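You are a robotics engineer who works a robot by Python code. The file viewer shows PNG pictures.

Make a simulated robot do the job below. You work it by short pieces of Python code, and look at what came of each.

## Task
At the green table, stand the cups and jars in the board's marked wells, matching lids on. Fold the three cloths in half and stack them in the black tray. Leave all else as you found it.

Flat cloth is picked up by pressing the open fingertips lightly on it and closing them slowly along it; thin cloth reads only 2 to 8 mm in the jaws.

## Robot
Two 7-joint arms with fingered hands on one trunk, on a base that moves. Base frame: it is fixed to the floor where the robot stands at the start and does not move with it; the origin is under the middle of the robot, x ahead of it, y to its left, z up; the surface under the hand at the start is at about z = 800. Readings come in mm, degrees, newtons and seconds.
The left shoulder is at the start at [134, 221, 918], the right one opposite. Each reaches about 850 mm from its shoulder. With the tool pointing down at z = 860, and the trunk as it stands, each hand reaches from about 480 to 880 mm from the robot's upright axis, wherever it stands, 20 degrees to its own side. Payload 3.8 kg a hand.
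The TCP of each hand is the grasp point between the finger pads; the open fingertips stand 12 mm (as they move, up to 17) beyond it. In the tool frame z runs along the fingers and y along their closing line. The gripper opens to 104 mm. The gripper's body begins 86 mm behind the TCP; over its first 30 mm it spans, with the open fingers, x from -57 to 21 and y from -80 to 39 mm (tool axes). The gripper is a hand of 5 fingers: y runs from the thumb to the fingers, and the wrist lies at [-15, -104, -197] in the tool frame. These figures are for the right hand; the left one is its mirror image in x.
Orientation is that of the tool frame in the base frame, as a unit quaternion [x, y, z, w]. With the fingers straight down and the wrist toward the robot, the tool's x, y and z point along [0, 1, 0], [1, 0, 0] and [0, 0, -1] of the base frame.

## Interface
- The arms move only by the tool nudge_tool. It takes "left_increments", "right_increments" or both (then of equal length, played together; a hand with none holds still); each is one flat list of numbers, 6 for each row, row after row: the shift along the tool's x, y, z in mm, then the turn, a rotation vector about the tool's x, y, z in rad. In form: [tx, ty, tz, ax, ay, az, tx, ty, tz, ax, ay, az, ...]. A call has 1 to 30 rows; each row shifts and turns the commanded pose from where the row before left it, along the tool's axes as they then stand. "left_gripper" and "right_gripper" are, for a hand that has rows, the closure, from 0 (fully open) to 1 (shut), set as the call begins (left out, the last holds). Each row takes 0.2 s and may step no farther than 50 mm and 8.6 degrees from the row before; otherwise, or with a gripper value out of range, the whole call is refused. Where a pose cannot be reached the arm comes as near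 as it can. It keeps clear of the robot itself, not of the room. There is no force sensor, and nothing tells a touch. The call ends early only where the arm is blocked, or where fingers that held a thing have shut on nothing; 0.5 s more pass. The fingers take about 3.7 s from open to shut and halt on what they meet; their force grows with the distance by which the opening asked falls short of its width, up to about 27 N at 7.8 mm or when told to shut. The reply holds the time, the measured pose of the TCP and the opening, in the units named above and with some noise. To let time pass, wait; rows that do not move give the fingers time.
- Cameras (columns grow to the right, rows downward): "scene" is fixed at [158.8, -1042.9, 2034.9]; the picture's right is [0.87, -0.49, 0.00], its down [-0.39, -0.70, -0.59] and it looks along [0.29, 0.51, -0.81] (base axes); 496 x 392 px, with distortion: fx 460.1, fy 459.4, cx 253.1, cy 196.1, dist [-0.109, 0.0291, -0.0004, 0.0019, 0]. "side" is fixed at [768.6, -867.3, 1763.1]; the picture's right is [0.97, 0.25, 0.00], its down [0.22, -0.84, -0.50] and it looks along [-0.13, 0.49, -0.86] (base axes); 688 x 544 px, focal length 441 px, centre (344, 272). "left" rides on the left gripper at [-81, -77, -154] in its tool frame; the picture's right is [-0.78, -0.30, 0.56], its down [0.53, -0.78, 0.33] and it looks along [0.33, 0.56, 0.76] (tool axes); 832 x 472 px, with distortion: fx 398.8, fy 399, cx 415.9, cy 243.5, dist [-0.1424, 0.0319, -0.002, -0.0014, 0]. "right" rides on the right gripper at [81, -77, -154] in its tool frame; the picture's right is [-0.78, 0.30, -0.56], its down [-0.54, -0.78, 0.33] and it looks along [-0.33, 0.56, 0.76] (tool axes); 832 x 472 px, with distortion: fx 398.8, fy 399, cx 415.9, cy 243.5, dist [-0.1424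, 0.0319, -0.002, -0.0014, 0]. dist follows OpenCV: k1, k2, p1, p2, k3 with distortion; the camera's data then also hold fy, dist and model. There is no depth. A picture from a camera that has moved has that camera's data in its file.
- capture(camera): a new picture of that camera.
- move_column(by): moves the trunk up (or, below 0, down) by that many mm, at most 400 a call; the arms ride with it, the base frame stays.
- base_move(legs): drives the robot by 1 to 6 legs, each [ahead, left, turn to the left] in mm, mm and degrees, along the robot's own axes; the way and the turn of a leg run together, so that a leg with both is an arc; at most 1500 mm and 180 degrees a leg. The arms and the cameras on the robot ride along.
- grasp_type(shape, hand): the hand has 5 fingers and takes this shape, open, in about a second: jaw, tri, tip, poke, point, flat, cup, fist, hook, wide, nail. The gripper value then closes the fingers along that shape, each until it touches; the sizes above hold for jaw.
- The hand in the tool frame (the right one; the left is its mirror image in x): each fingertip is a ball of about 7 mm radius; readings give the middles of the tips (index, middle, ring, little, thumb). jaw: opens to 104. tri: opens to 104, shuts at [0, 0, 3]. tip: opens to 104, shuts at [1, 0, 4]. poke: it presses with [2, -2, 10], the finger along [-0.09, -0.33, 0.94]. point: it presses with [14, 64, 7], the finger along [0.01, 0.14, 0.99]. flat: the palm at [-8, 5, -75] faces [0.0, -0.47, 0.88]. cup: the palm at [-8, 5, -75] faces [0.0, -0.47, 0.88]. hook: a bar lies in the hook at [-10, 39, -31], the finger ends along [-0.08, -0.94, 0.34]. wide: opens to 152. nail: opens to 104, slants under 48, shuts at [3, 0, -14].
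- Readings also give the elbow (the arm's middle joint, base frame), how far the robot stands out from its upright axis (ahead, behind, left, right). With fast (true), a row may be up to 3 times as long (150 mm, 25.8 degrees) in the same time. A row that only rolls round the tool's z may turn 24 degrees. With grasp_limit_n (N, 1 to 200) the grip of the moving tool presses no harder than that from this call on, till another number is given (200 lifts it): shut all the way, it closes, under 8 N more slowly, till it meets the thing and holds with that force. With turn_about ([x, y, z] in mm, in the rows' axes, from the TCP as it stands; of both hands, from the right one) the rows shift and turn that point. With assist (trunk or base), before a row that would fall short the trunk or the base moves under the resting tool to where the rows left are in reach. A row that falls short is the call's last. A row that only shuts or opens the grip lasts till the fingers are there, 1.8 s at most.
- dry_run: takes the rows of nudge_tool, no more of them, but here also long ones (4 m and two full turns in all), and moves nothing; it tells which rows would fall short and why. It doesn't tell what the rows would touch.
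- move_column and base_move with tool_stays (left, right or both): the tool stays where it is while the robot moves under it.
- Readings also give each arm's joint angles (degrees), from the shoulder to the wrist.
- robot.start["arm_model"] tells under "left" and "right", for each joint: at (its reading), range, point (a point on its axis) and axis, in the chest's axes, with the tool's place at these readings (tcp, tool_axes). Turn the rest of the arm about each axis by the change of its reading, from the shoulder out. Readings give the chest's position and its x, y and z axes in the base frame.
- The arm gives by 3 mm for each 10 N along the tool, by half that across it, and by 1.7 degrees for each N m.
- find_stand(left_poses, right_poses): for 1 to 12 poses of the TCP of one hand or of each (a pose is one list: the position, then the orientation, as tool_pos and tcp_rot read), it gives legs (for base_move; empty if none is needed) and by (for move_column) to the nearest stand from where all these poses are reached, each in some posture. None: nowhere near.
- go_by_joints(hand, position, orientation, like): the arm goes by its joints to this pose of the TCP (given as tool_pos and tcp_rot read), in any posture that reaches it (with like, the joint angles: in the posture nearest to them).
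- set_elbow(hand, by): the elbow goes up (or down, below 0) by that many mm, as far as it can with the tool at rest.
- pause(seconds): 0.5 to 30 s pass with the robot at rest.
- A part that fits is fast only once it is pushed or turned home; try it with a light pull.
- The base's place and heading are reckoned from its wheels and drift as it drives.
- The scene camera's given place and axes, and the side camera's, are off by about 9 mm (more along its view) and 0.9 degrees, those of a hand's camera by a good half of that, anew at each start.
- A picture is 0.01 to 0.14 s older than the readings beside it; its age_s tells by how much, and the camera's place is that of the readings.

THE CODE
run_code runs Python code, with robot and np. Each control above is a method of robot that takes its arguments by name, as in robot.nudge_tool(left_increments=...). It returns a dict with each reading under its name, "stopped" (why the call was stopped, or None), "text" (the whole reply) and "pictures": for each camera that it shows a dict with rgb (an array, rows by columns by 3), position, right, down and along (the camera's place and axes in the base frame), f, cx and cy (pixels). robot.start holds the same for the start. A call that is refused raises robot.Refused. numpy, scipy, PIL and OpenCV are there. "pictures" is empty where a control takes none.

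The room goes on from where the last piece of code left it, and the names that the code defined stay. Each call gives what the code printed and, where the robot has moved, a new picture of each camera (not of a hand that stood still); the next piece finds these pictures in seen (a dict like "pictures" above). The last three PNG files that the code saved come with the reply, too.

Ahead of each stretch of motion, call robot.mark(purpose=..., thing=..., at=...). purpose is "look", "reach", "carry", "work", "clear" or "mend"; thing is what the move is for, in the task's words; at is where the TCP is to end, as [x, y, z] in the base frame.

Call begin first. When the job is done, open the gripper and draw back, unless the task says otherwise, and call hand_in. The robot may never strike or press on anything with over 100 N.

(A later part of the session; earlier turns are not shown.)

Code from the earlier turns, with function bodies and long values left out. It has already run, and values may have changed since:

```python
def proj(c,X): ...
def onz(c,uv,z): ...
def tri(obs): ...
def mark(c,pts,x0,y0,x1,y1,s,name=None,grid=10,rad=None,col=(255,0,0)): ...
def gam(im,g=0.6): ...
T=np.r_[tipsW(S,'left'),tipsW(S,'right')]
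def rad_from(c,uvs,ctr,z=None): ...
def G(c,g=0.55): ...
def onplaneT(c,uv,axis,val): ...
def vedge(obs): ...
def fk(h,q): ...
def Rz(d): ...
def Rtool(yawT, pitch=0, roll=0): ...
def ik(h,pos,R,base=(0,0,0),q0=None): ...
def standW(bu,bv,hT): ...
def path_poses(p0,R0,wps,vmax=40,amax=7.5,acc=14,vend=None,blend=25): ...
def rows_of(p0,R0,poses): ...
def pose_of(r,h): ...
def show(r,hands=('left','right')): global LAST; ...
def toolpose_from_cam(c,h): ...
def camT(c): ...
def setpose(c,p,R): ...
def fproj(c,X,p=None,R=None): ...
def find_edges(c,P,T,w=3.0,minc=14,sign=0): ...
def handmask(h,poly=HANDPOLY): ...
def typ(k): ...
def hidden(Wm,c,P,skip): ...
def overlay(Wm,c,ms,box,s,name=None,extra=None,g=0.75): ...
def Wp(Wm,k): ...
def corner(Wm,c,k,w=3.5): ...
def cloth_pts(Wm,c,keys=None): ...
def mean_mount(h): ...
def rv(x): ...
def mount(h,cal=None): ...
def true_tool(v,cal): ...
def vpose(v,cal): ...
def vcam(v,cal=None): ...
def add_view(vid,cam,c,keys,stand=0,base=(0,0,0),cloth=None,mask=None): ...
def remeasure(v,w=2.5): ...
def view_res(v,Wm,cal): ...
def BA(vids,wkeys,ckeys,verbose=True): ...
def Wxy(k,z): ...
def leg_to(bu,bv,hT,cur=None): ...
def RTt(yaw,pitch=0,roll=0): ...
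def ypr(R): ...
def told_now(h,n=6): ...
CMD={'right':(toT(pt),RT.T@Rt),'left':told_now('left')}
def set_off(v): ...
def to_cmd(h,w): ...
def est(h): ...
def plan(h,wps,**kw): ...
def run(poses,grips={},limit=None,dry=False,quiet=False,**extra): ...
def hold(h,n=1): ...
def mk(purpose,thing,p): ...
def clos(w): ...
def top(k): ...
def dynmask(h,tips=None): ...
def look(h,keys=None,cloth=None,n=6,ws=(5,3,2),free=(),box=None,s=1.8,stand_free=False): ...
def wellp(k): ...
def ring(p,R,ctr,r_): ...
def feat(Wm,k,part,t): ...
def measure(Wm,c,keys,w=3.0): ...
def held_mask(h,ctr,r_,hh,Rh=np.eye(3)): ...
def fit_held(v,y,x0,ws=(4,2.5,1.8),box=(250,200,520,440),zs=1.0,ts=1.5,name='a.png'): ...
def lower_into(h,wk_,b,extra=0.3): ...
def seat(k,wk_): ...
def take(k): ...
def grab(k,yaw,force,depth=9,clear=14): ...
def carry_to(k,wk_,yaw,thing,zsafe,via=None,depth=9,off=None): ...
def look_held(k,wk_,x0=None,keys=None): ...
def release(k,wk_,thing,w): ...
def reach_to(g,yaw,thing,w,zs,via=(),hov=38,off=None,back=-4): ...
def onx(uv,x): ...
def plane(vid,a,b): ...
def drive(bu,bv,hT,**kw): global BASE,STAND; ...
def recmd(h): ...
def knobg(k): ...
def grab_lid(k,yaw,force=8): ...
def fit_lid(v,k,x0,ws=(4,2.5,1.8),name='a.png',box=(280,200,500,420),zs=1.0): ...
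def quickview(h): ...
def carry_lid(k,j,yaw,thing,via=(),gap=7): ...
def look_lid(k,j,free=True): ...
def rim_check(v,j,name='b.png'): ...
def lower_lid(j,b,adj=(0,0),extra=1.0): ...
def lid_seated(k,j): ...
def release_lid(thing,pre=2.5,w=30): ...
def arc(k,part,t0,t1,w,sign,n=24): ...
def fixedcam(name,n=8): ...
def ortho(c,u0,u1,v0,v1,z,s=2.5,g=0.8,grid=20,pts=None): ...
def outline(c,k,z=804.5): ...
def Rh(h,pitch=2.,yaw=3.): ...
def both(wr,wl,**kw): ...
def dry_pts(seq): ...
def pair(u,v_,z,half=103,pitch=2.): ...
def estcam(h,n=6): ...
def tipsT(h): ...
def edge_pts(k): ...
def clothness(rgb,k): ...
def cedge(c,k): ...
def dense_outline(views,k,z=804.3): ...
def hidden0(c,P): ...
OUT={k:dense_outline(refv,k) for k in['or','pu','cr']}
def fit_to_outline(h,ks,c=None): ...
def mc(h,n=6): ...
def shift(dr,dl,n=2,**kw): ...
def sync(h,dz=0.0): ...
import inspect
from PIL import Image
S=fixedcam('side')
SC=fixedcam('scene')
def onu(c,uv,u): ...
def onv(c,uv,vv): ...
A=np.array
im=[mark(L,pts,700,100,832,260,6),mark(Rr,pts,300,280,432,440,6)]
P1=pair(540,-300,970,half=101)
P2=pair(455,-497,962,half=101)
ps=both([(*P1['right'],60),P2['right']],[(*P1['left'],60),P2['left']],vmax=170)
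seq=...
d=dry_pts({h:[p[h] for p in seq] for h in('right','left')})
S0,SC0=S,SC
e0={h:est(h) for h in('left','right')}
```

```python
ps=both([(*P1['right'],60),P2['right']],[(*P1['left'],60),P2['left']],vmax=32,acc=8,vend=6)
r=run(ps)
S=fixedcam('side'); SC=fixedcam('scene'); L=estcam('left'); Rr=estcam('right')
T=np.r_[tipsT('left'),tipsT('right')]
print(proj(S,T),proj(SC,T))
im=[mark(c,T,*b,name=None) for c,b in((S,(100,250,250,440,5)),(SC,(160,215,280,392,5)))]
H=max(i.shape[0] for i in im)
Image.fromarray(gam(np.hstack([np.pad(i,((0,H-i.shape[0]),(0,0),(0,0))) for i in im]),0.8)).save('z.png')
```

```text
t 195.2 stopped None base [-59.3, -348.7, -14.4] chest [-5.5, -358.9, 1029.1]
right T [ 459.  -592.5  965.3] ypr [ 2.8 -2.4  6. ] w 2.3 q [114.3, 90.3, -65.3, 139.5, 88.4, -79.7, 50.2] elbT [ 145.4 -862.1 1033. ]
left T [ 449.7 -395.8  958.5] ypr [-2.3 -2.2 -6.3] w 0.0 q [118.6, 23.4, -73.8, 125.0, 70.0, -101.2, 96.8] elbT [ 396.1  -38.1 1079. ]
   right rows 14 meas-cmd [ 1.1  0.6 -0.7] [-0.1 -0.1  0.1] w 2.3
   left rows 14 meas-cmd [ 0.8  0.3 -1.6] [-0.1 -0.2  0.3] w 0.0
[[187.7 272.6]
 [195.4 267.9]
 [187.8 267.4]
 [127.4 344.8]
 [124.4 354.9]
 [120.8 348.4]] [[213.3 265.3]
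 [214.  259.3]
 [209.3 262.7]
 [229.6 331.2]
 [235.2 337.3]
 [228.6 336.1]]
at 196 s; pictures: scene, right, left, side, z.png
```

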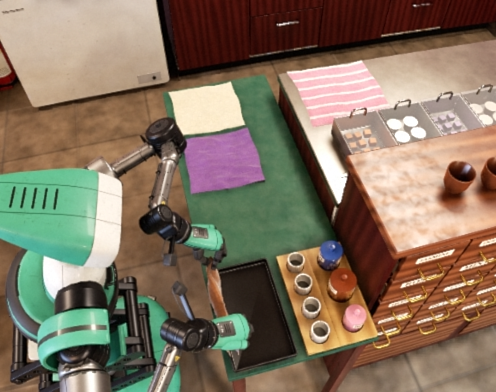

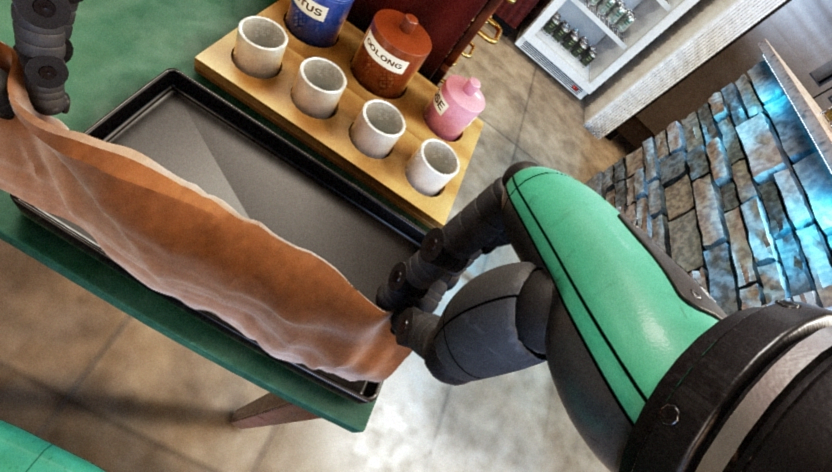

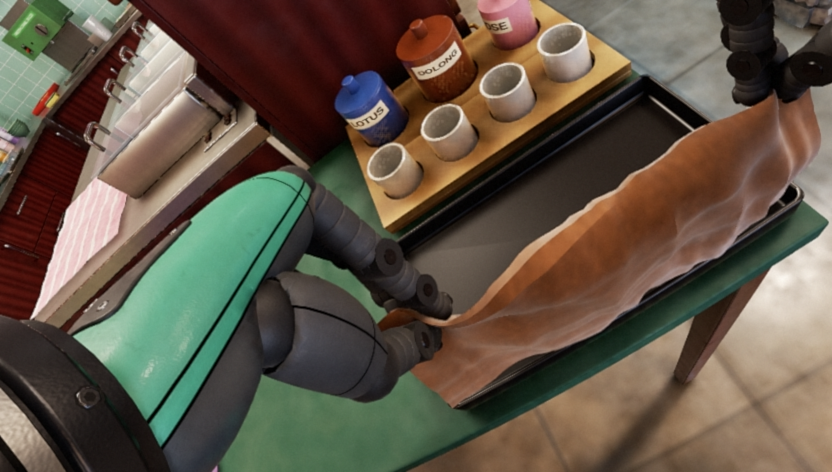

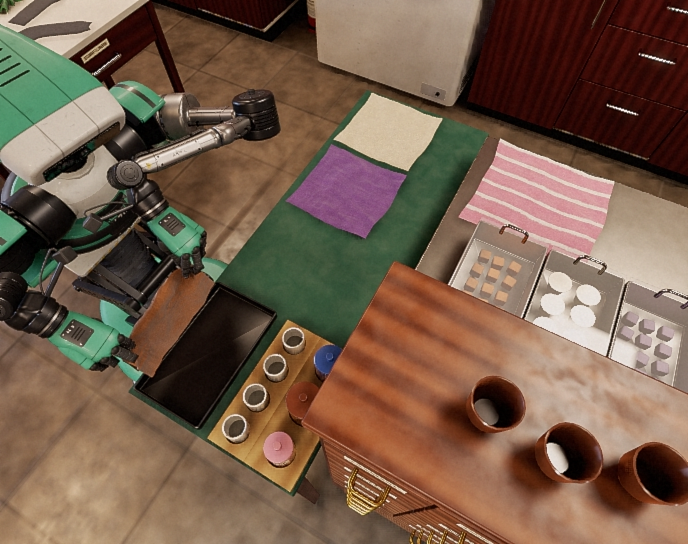

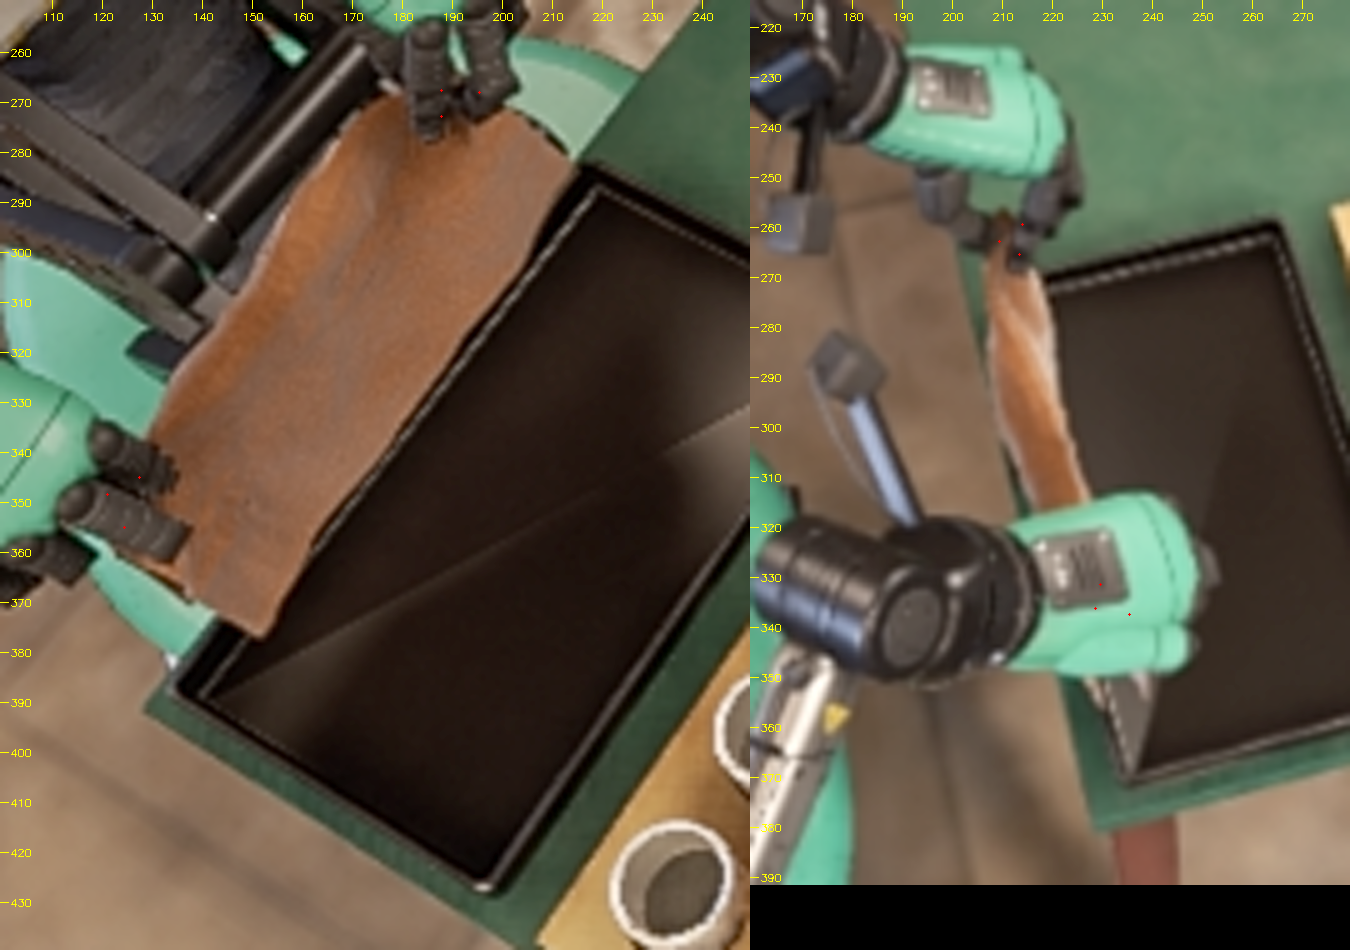

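```python
dl=est('left')[0]-e0['left'][0]
S0s=setpose(dict(S0),S0['position']+dl,S0['R'])
print('farL',tri([(S0s,A([317.,217.])),(S,A([214.5,281.5]))]))
print('farR',tri([(S,A([152,377.])),(SC,A([236.8,369.]))]))
print('nearR',tri([(S,A([138,370.])),(SC,A([231,357.]))]))
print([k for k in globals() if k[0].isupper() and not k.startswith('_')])
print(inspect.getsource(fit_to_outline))
Image.fromarray(np.vstack([ortho(c,400,760,-680,-320,824,s=2.2,g=0.6) for c in (L,)]+[])).save('a.png')
Image.fromarray(np.hstack([ortho(c,400,760,-680,-320,824,s=2.2,g=0.6) for c in (Rr,S)])).save('b.png')
```

```text
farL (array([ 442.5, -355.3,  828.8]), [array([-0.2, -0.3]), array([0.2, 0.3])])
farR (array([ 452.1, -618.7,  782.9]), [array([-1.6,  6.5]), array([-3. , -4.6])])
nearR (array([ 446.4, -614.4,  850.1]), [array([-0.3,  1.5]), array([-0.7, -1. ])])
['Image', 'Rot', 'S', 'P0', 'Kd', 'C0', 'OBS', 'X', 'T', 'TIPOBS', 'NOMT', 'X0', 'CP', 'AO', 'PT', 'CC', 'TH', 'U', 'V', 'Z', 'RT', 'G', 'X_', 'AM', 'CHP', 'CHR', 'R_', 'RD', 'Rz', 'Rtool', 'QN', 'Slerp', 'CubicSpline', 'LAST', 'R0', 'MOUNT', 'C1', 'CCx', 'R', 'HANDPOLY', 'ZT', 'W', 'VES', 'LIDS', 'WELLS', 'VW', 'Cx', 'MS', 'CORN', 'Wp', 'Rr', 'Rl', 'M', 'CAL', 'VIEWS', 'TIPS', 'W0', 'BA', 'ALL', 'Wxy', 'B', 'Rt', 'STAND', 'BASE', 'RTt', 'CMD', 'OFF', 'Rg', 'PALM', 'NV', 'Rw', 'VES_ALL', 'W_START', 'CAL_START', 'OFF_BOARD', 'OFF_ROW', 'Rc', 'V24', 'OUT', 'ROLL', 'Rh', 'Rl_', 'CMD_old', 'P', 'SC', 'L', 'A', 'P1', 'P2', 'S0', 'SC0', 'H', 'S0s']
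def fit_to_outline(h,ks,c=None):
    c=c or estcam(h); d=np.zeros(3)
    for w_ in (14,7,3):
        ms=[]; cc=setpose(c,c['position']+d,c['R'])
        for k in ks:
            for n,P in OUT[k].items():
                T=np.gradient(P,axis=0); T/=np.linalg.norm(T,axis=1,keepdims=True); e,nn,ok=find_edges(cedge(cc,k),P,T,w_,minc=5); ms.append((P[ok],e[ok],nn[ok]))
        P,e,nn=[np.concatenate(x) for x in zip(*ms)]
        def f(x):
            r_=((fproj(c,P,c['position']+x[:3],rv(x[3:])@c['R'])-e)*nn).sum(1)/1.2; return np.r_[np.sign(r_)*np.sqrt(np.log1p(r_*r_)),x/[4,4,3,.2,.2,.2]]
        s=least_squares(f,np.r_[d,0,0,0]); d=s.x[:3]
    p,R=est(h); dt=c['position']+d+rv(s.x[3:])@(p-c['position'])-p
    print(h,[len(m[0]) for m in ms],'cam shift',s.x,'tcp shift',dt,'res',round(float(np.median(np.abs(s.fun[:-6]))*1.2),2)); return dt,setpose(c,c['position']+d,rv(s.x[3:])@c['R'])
at 196 s; pictures: a.png, b.png
```

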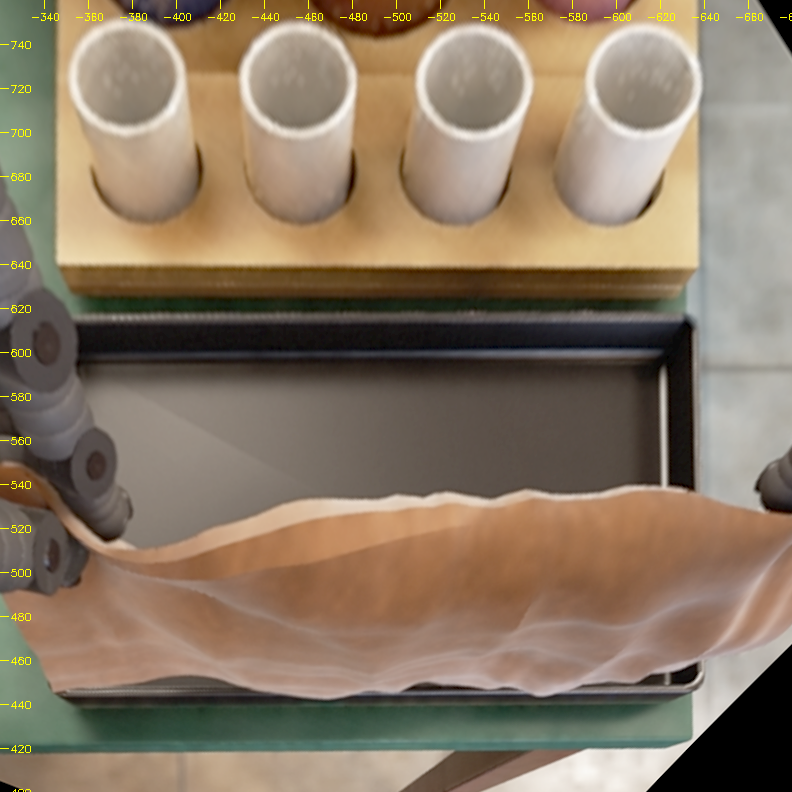

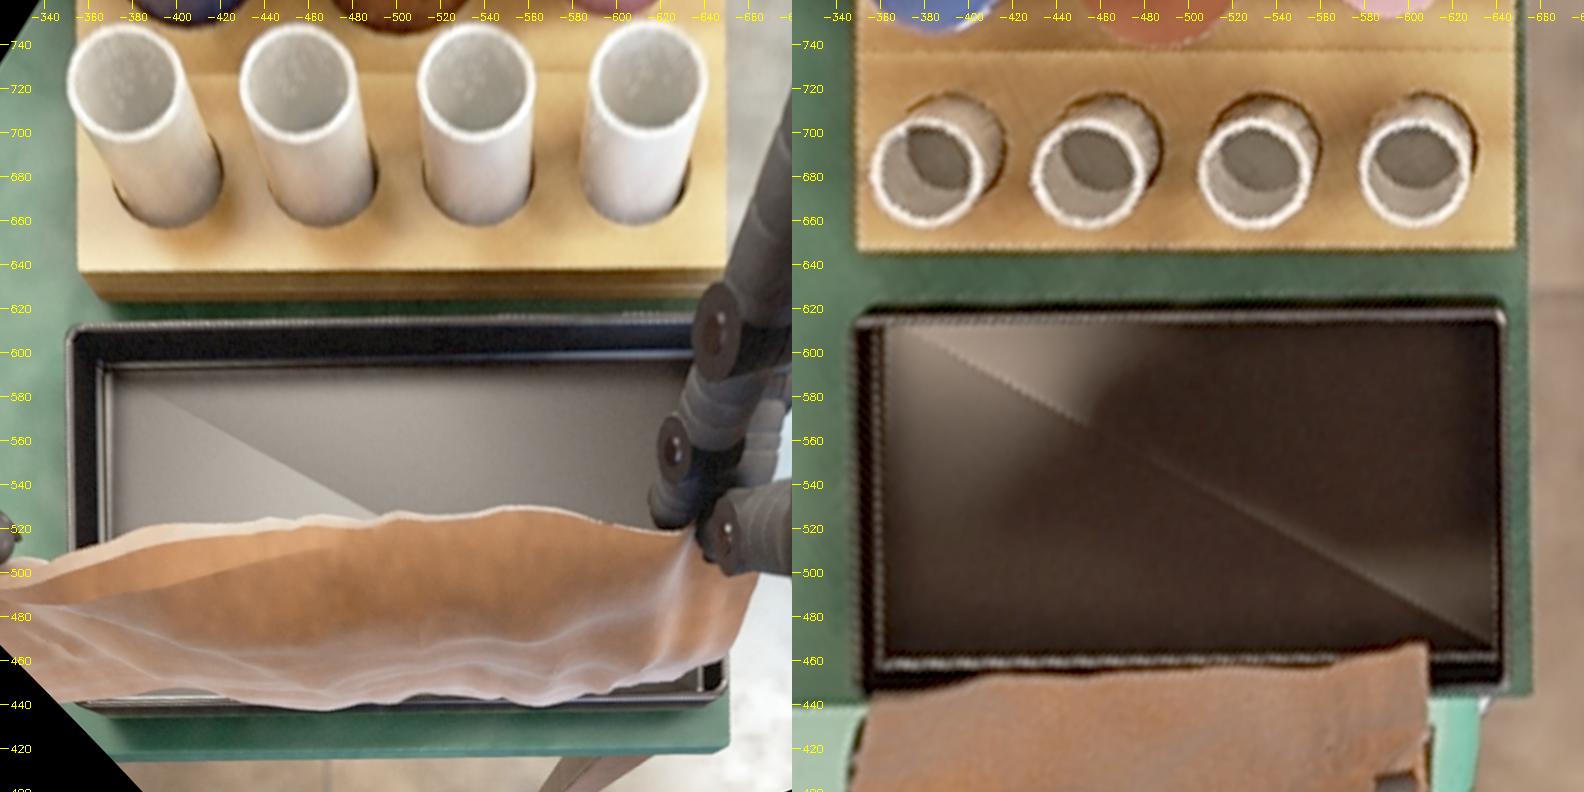

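```python
def lay_wps(h,pts,v,half,du=0):
    out=[]
    for (u,z,p,k) in pts:
        q=pair(u,v,z,half=half,pitch=p)[h]; out.append((q[0]+[du*k,0,0],q[1],12))
    return out
pts=[(461,953,2,1),(463,938,2,1),(495,926,-2,0.7),(530,902,-7,0.4),(562,869,-12,0.2),(586,840,-15,0)]
ps=both(lay_wps('right',pts,-510,103,-4),lay_wps('left',pts,-510,103,4),vmax=14,acc=5,vend=4)
d=run(ps,dry=True)
r=run(ps)
S=fixedcam('side'); SC=fixedcam('scene'); L=estcam('left'); Rr=estcam('right')
Image.fromarray(np.hstack([ortho(c,400,700,-680,-320,808,s=2.2,g=0.7) for c in (L,Rr)])).save('a.png')
Image.fromarray(np.hstack([ortho(c,400,700,-680,-320,808,s=2.2,g=0.7) for c in (S,SC)])).save('b.png')
```

```text
16 rows; [('every row is in reach', '')]
t 199.6 stopped None base [-59.3, -348.7, -14.4] chest [-5.3, -358.8, 1029.0]
right T [ 590.2 -607.2  843.1] ypr [ 2.8 14.7  6.2] w 2.3 q [103.0, 65.9, -78.0, 104.7, 81.2, -76.8, 38.8] elbT [ 267.  -824.7 1011.9]
left T [ 581.2 -406.8  836.9] ypr [-2.6 14.6 -6.1] w 0.0 q [105.4, 18.1, -82.0, 91.7, 68.6, -85.1, 73.2] elbT [ 409.3  -65.4 1011. ]
   right rows 16 meas-cmd [ 1.4  0.9 -0.9] [0.  0.  0.1] w 2.3
   left rows 16 meas-cmd [ 1.2  0.2 -1.2] [ 0.1 -0.5  0.1] w 0.0
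at 200 s; pictures: scene, right, left, side, a.png, b.png
```

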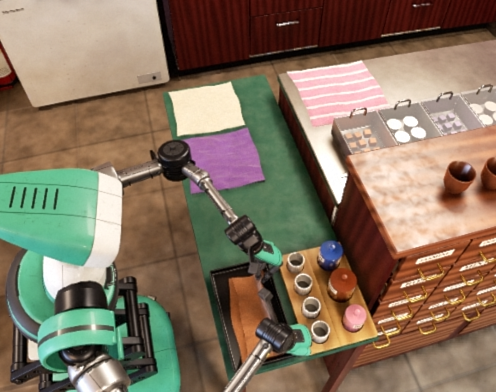

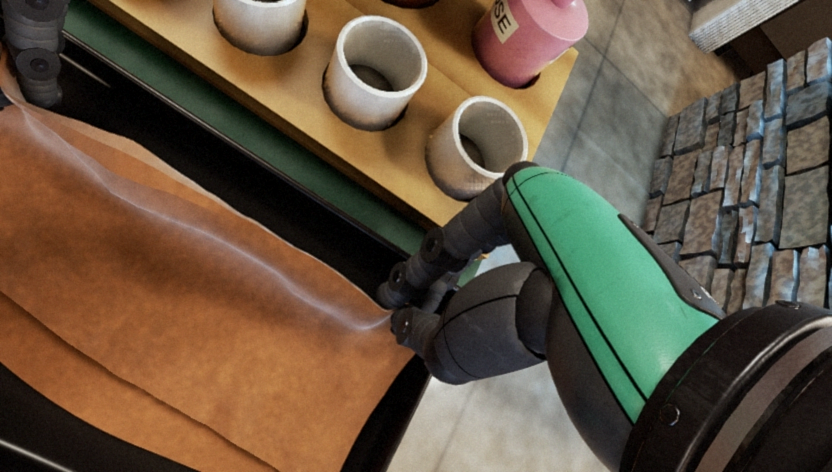

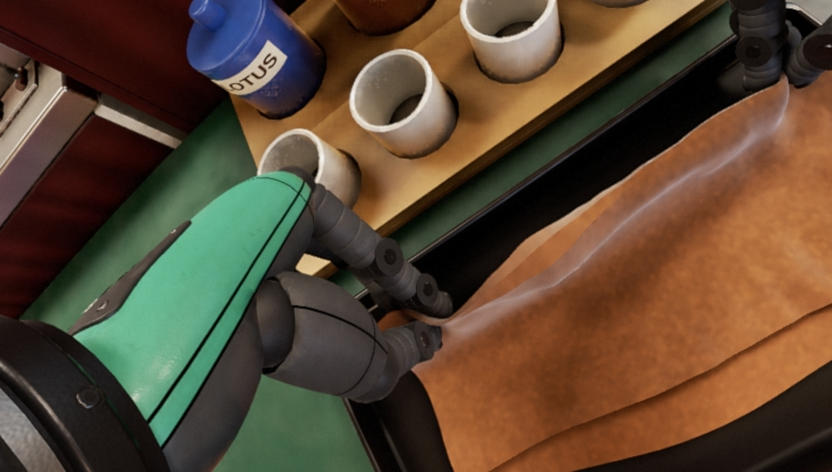

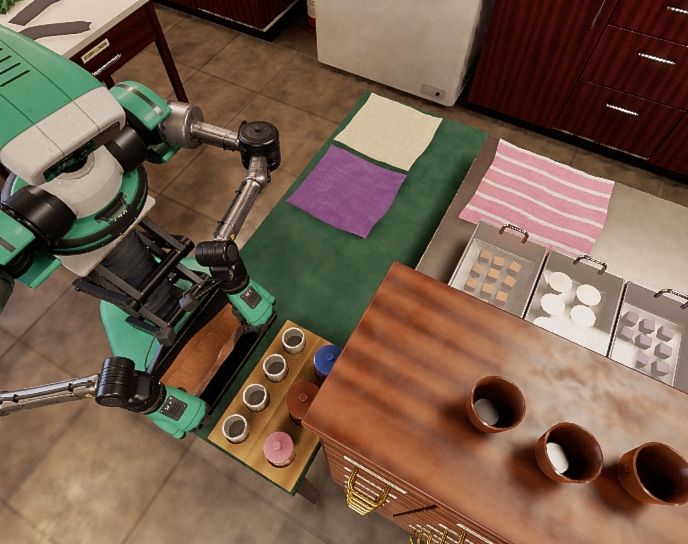

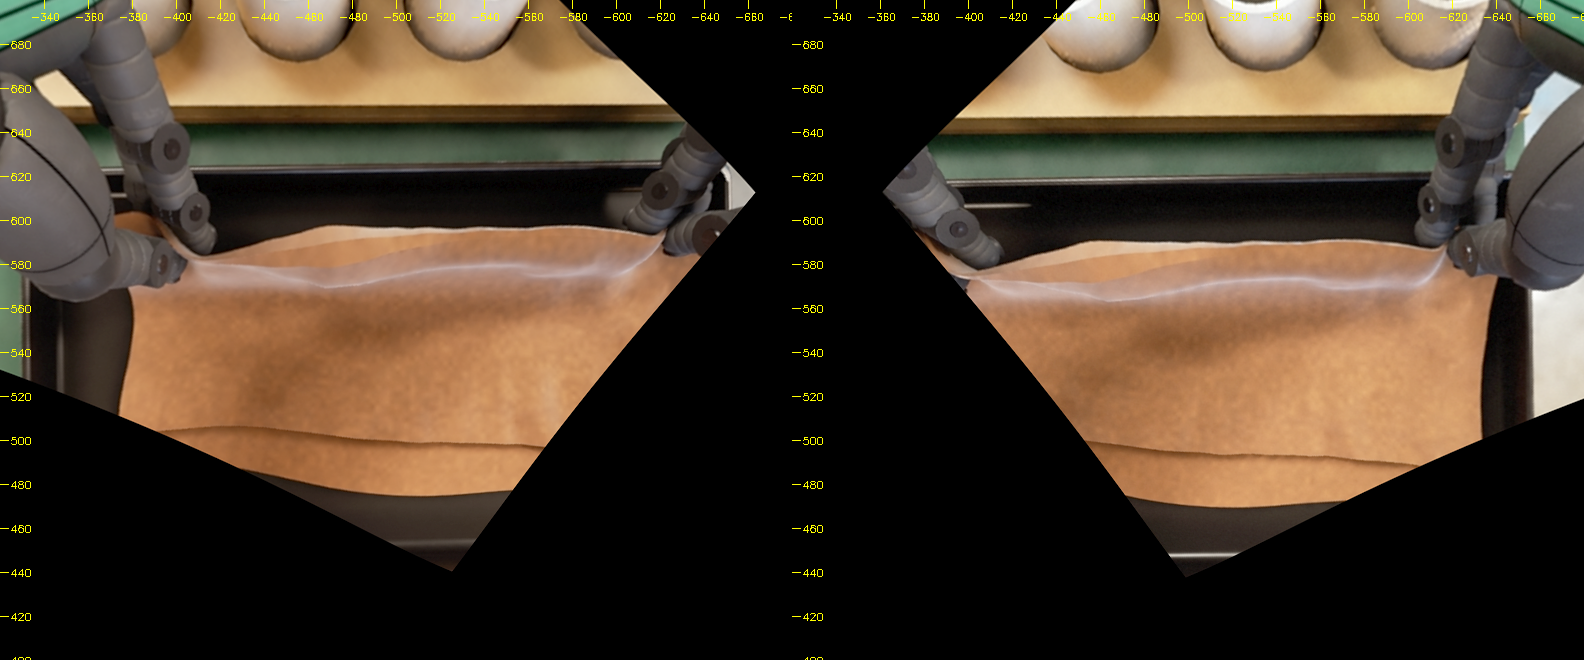

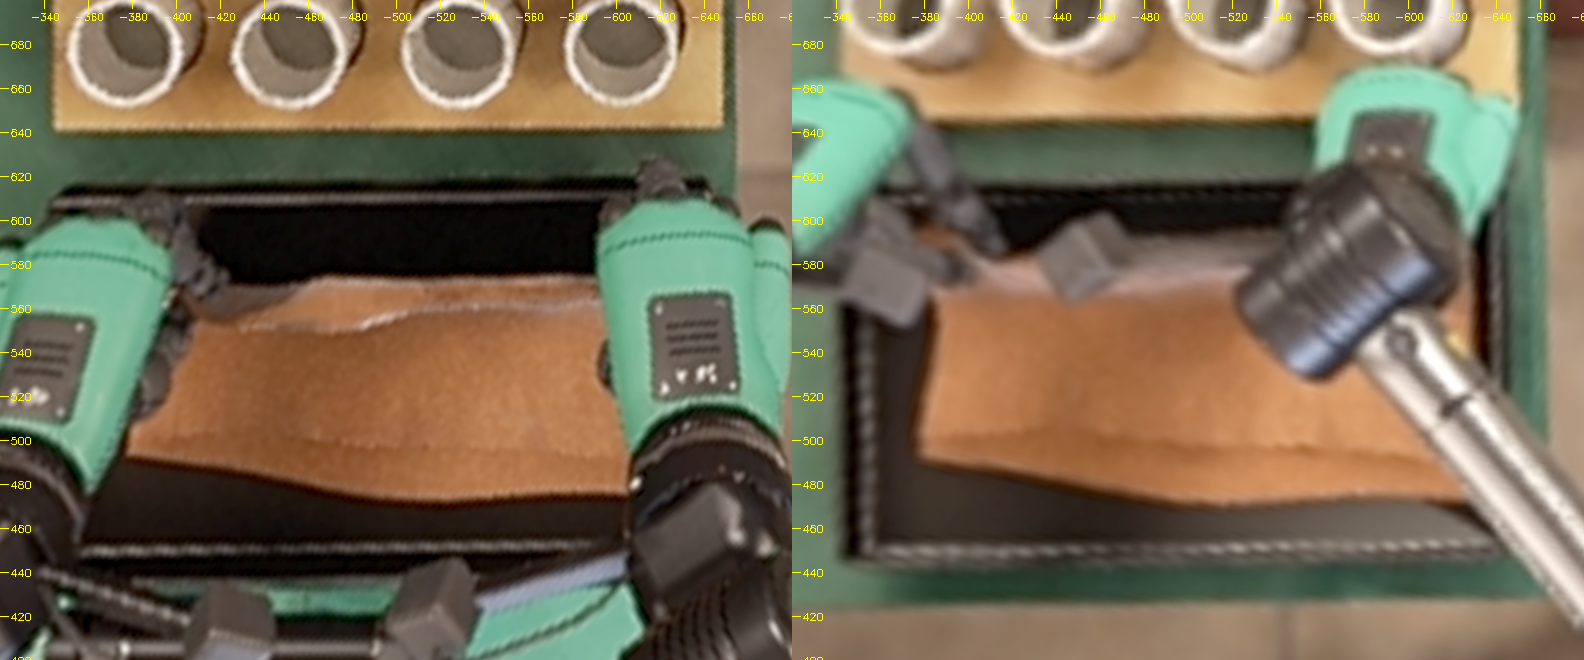

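```python
Q=pair(580,-510,905,half=106,pitch=-4)
mk('clear','orange cloth in the black tray',Q['right'][0])
er,el=est('right'),est('left')
ps=both([(er[0]+[3,0,25],er[1],12),Q['right']],[(el[0]+[3,0,25],el[1],12),Q['left']],vmax=16,acc=5,vend=6)
ps={h:hold(h,5)+ps[h] for h in ps}
r=run(ps,grips={'right':clos(28),'left':clos(28)},limit=200)
S=fixedcam('side'); SC=fixedcam('scene'); L=estcam('left'); Rr=estcam('right')
Image.fromarray(np.hstack([ortho(c,400,700,-680,-320,810,s=2.2,g=0.7) for c in (L,Rr)])).save('a.png')
Image.fromarray(np.hstack([ortho(c,400,700,-680,-320,810,s=2.2,g=0.7) for c in (S,SC)])).save('b.png')
```

```text
t 203.1 stopped None base [-59.2, -348.7, -14.4] chest [-5.1, -358.9, 1028.9]
right T [ 584.1 -610.6  907.7] ypr [2.8 3.8 6.1] w 26.8 q [106.1, 72.1, -72.6, 113.2, 79.2, -75.5, 41.1] elbT [ 238.5 -839.  1022.9]
left T [ 575.1 -403.6  901.6] ypr [-2.7  4.2 -6. ] w 30.1 q [111.5, 21.0, -80.1, 100.8, 64.8, -87.7, 78.1] elbT [ 405.4  -50.  1040.9]
   right rows 12 meas-cmd [ 1.2  0.5 -1.3] [-0.1  0.1  0.1] w 26.8
   left rows 12 meas-cmd [ 1.1  0.5 -1.5] [0.2 0.1 0. ] w 30.1
at 203 s; pictures: scene, right, left, side, a.png, b.png
```

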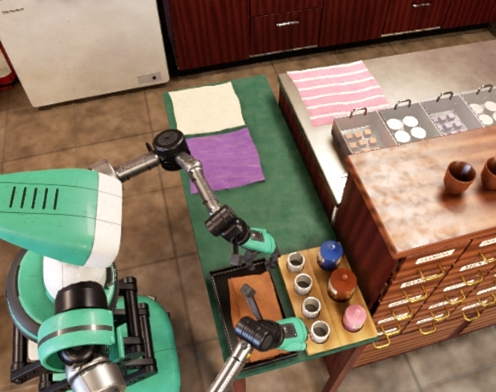

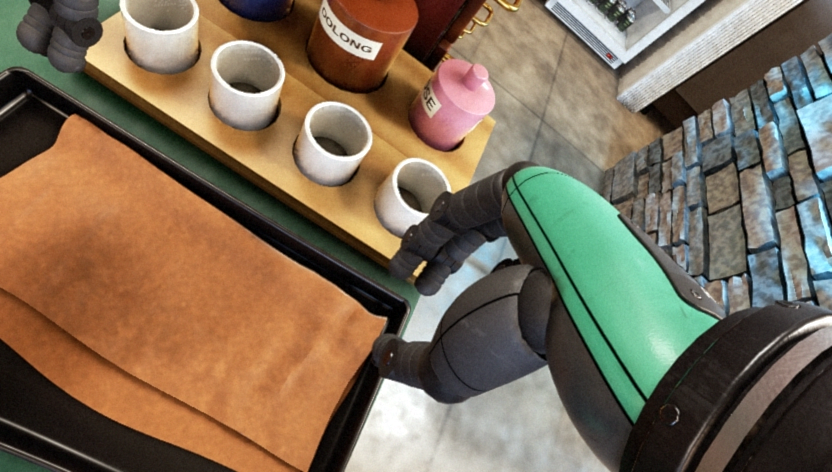

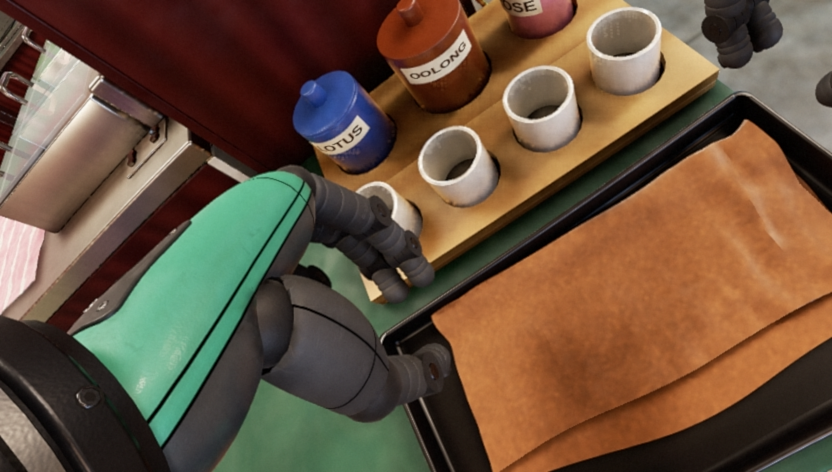

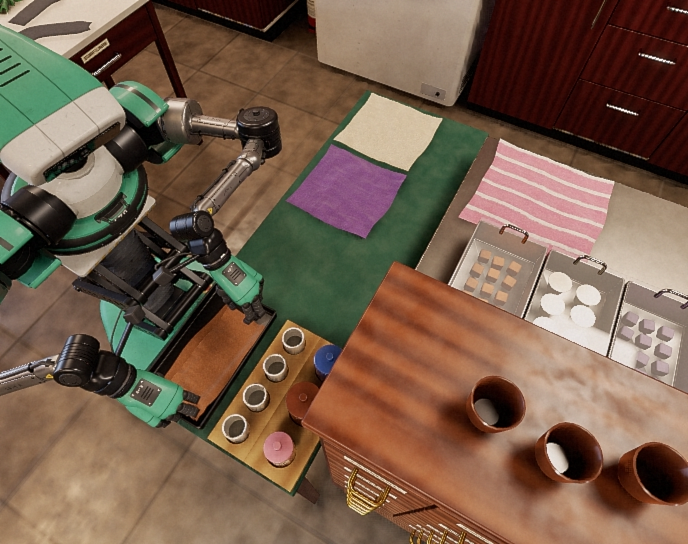

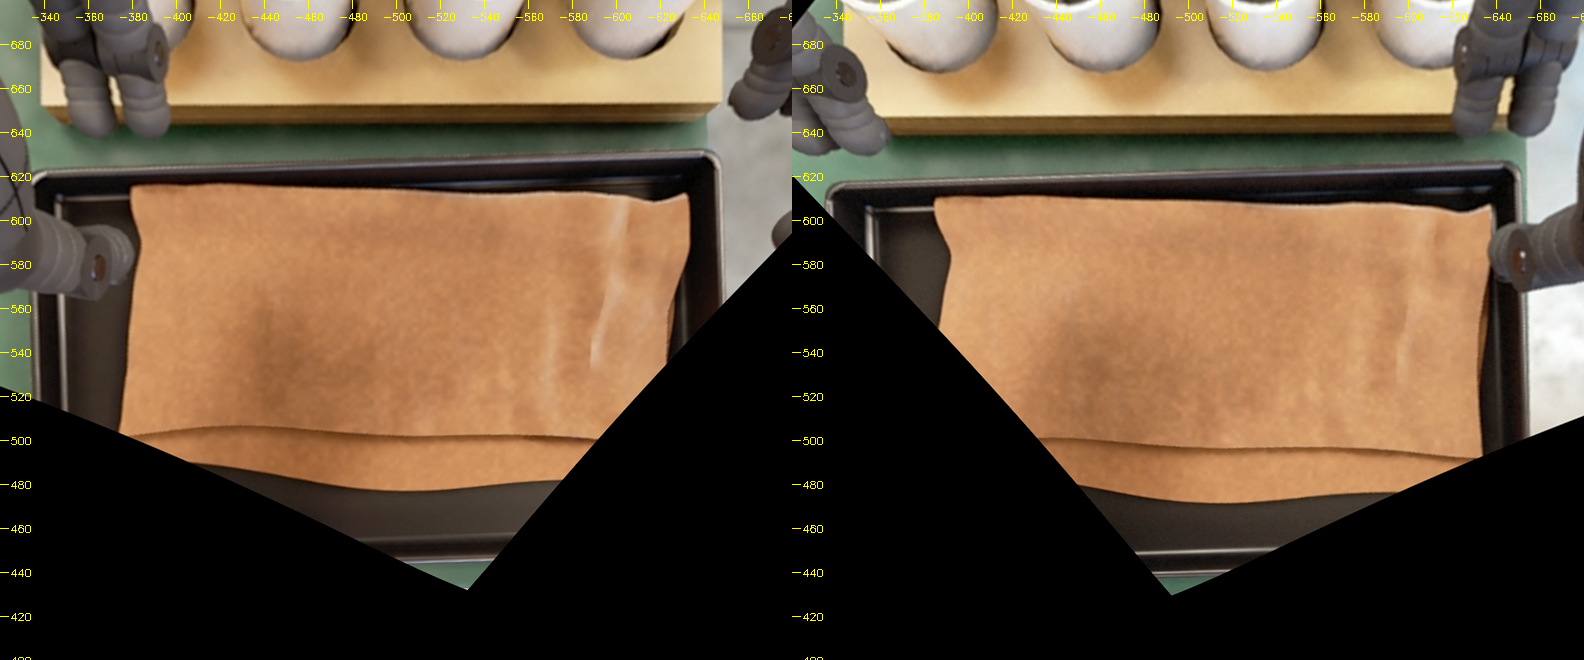

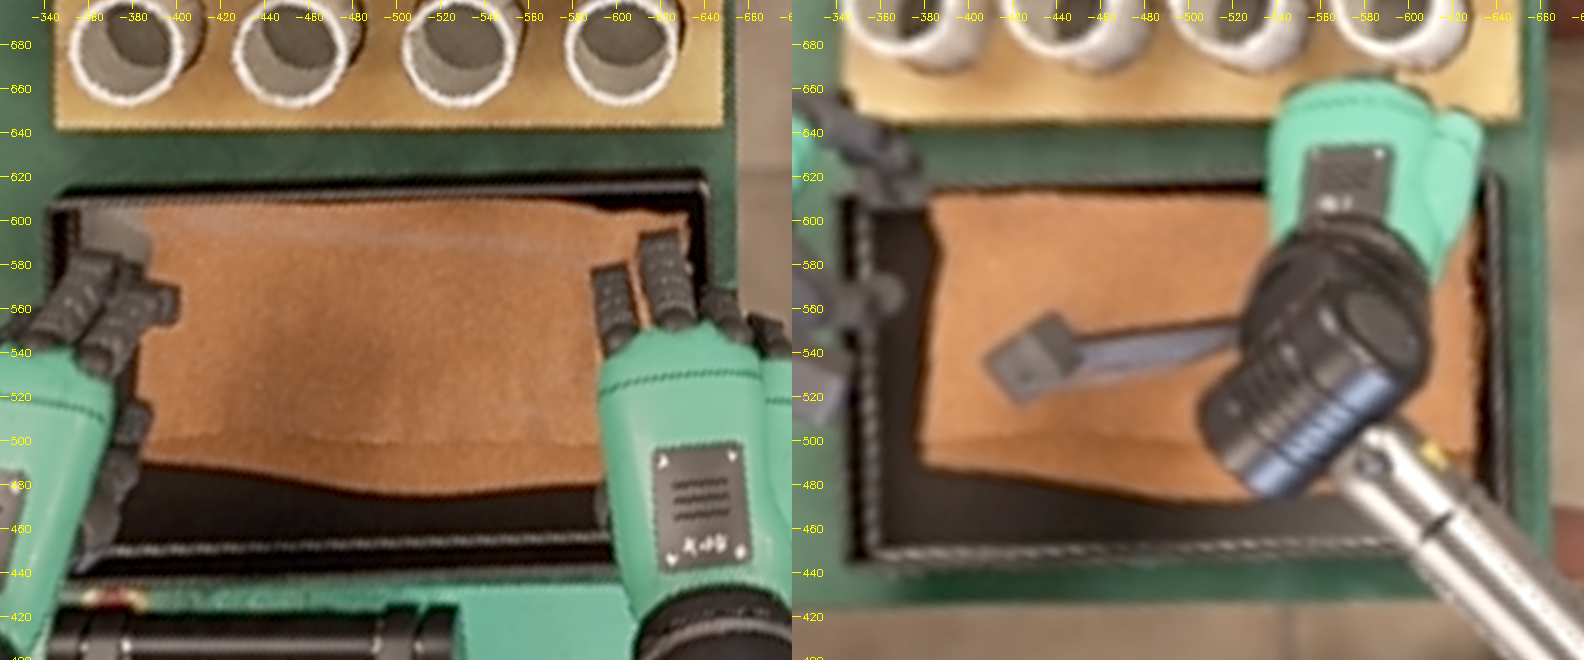

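```python
a=ortho(S0,400,700,-680,-320,824,s=2.5,g=0.6); b=ortho(S,400,700,-680,-320,824,s=2.5,g=0.6)
Image.fromarray(np.hstack([a,b])).save('a.png')
pts=np.concatenate([P[::3] for k in('pu','cr') for P in OUT[k].values()])
Image.fromarray(np.vstack([ortho(c,400,740,-100,520,804.3,s=2.2,g=0.8,pts=pts) for c in (S,SC)])).save('b.png')
print('freezer foot',onz(S,A([[320,62.],[455,105.]]),0))
```

```text
freezer foot [[-422.7 1508.     0. ]
 [ 479.1 1555.7    0. ]]
at 203 s; pictures: a.png, b.png
```

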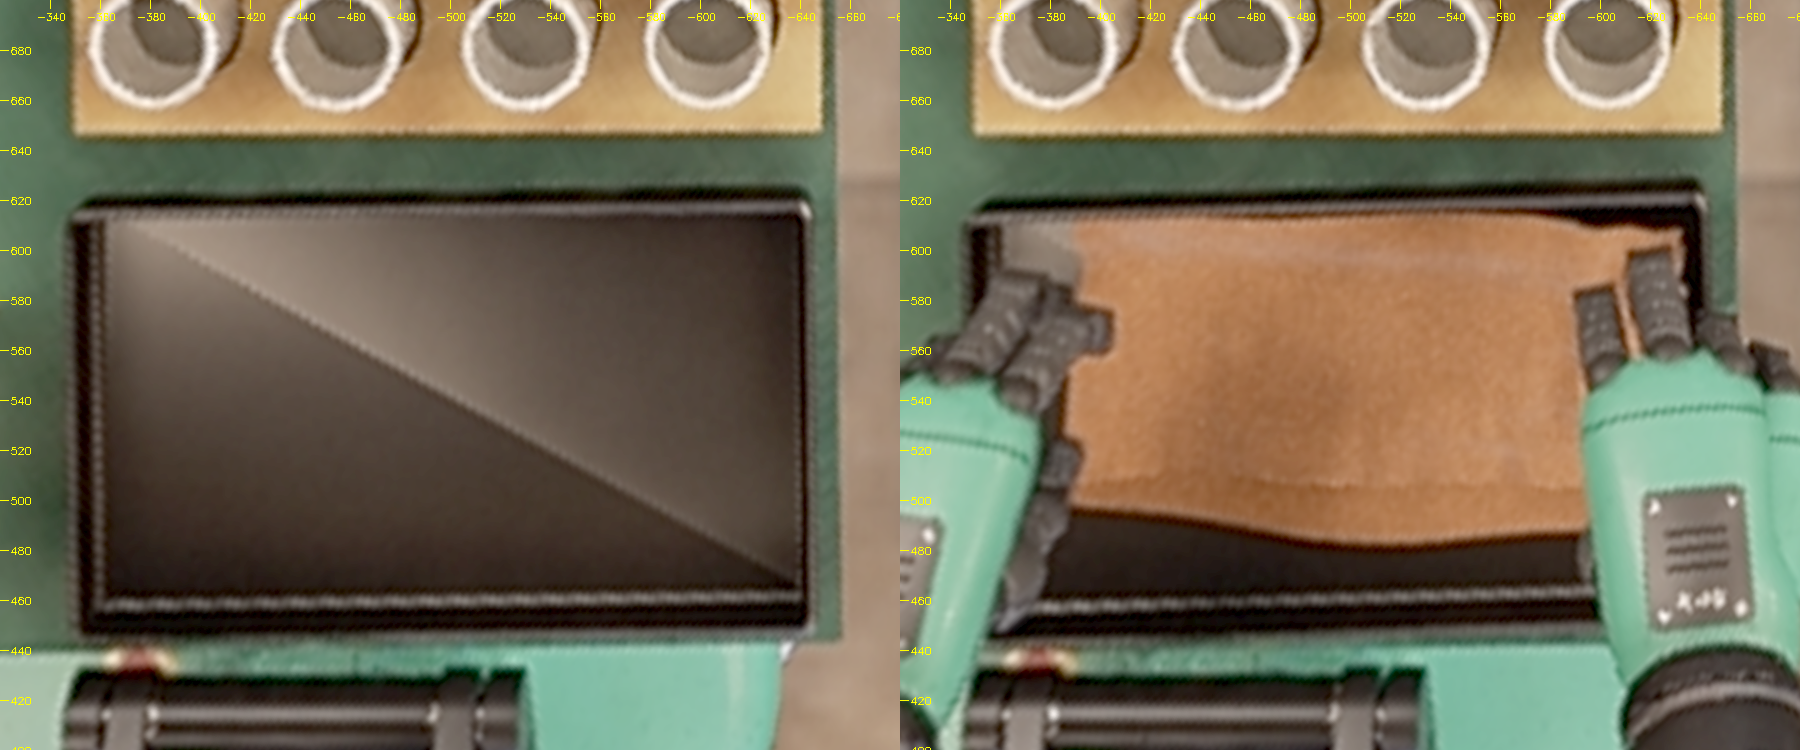

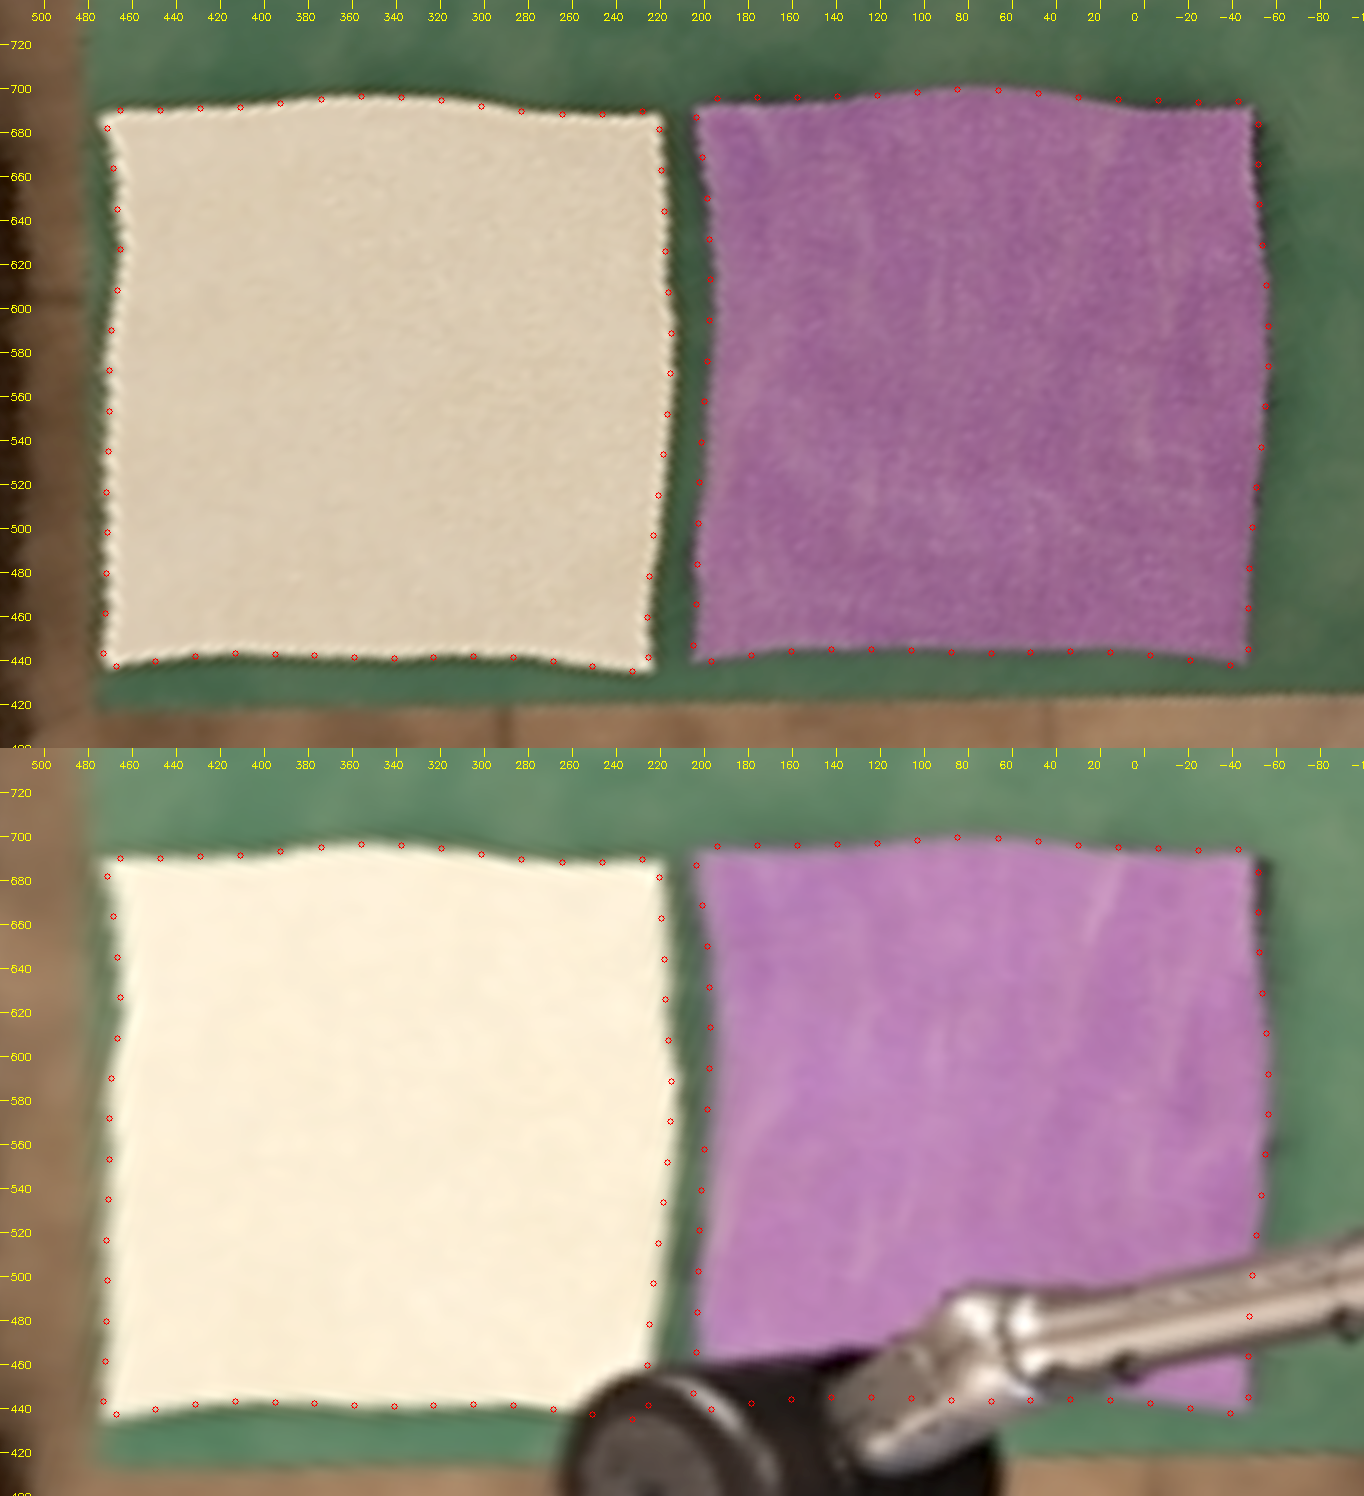

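```python
Pp=pair(573,72,812,half=102)
mk('reach','purple cloth: both ends of its middle line',Pp['right'][0])
r=drive(30,72,0)
for h in('left','right'): print(h,mc(h,10))
```

```text
t 205.9 stopped None base [43.4, 73.7, -14.0] chest [101.4, 57.3, 1028.9]
left T [574.3  31.4 901.2] ypr [-2.   4.2 -6. ] w 30.1 q [111.5, 21.0, -80.1, 100.8, 64.9, -87.6, 78.0] elbT [ 400.8  383.5 1040.8]
right T [ 586.  -175.7  907.7] ypr [3.4 3.9 6.2] w 26.8 q [106.1, 72.1, -72.6, 113.1, 79.3, -75.5, 41.0] elbT [ 243.6 -407.  1022.9]
right meas-cmd [ 7.8 -3.1 -1.3] [0.  0.3 0.3]
left meas-cmd [ 6.4 -2.9 -1.9] [0.2 0.1 0.3]
base T [23.6 82.2  0. ] 0.5000000000000018
left [ 7.1 -3.4 -1.1]
right [ 7.3 -3.7 -1.9]
at 206 s; pictures: scene, right, left, side
```

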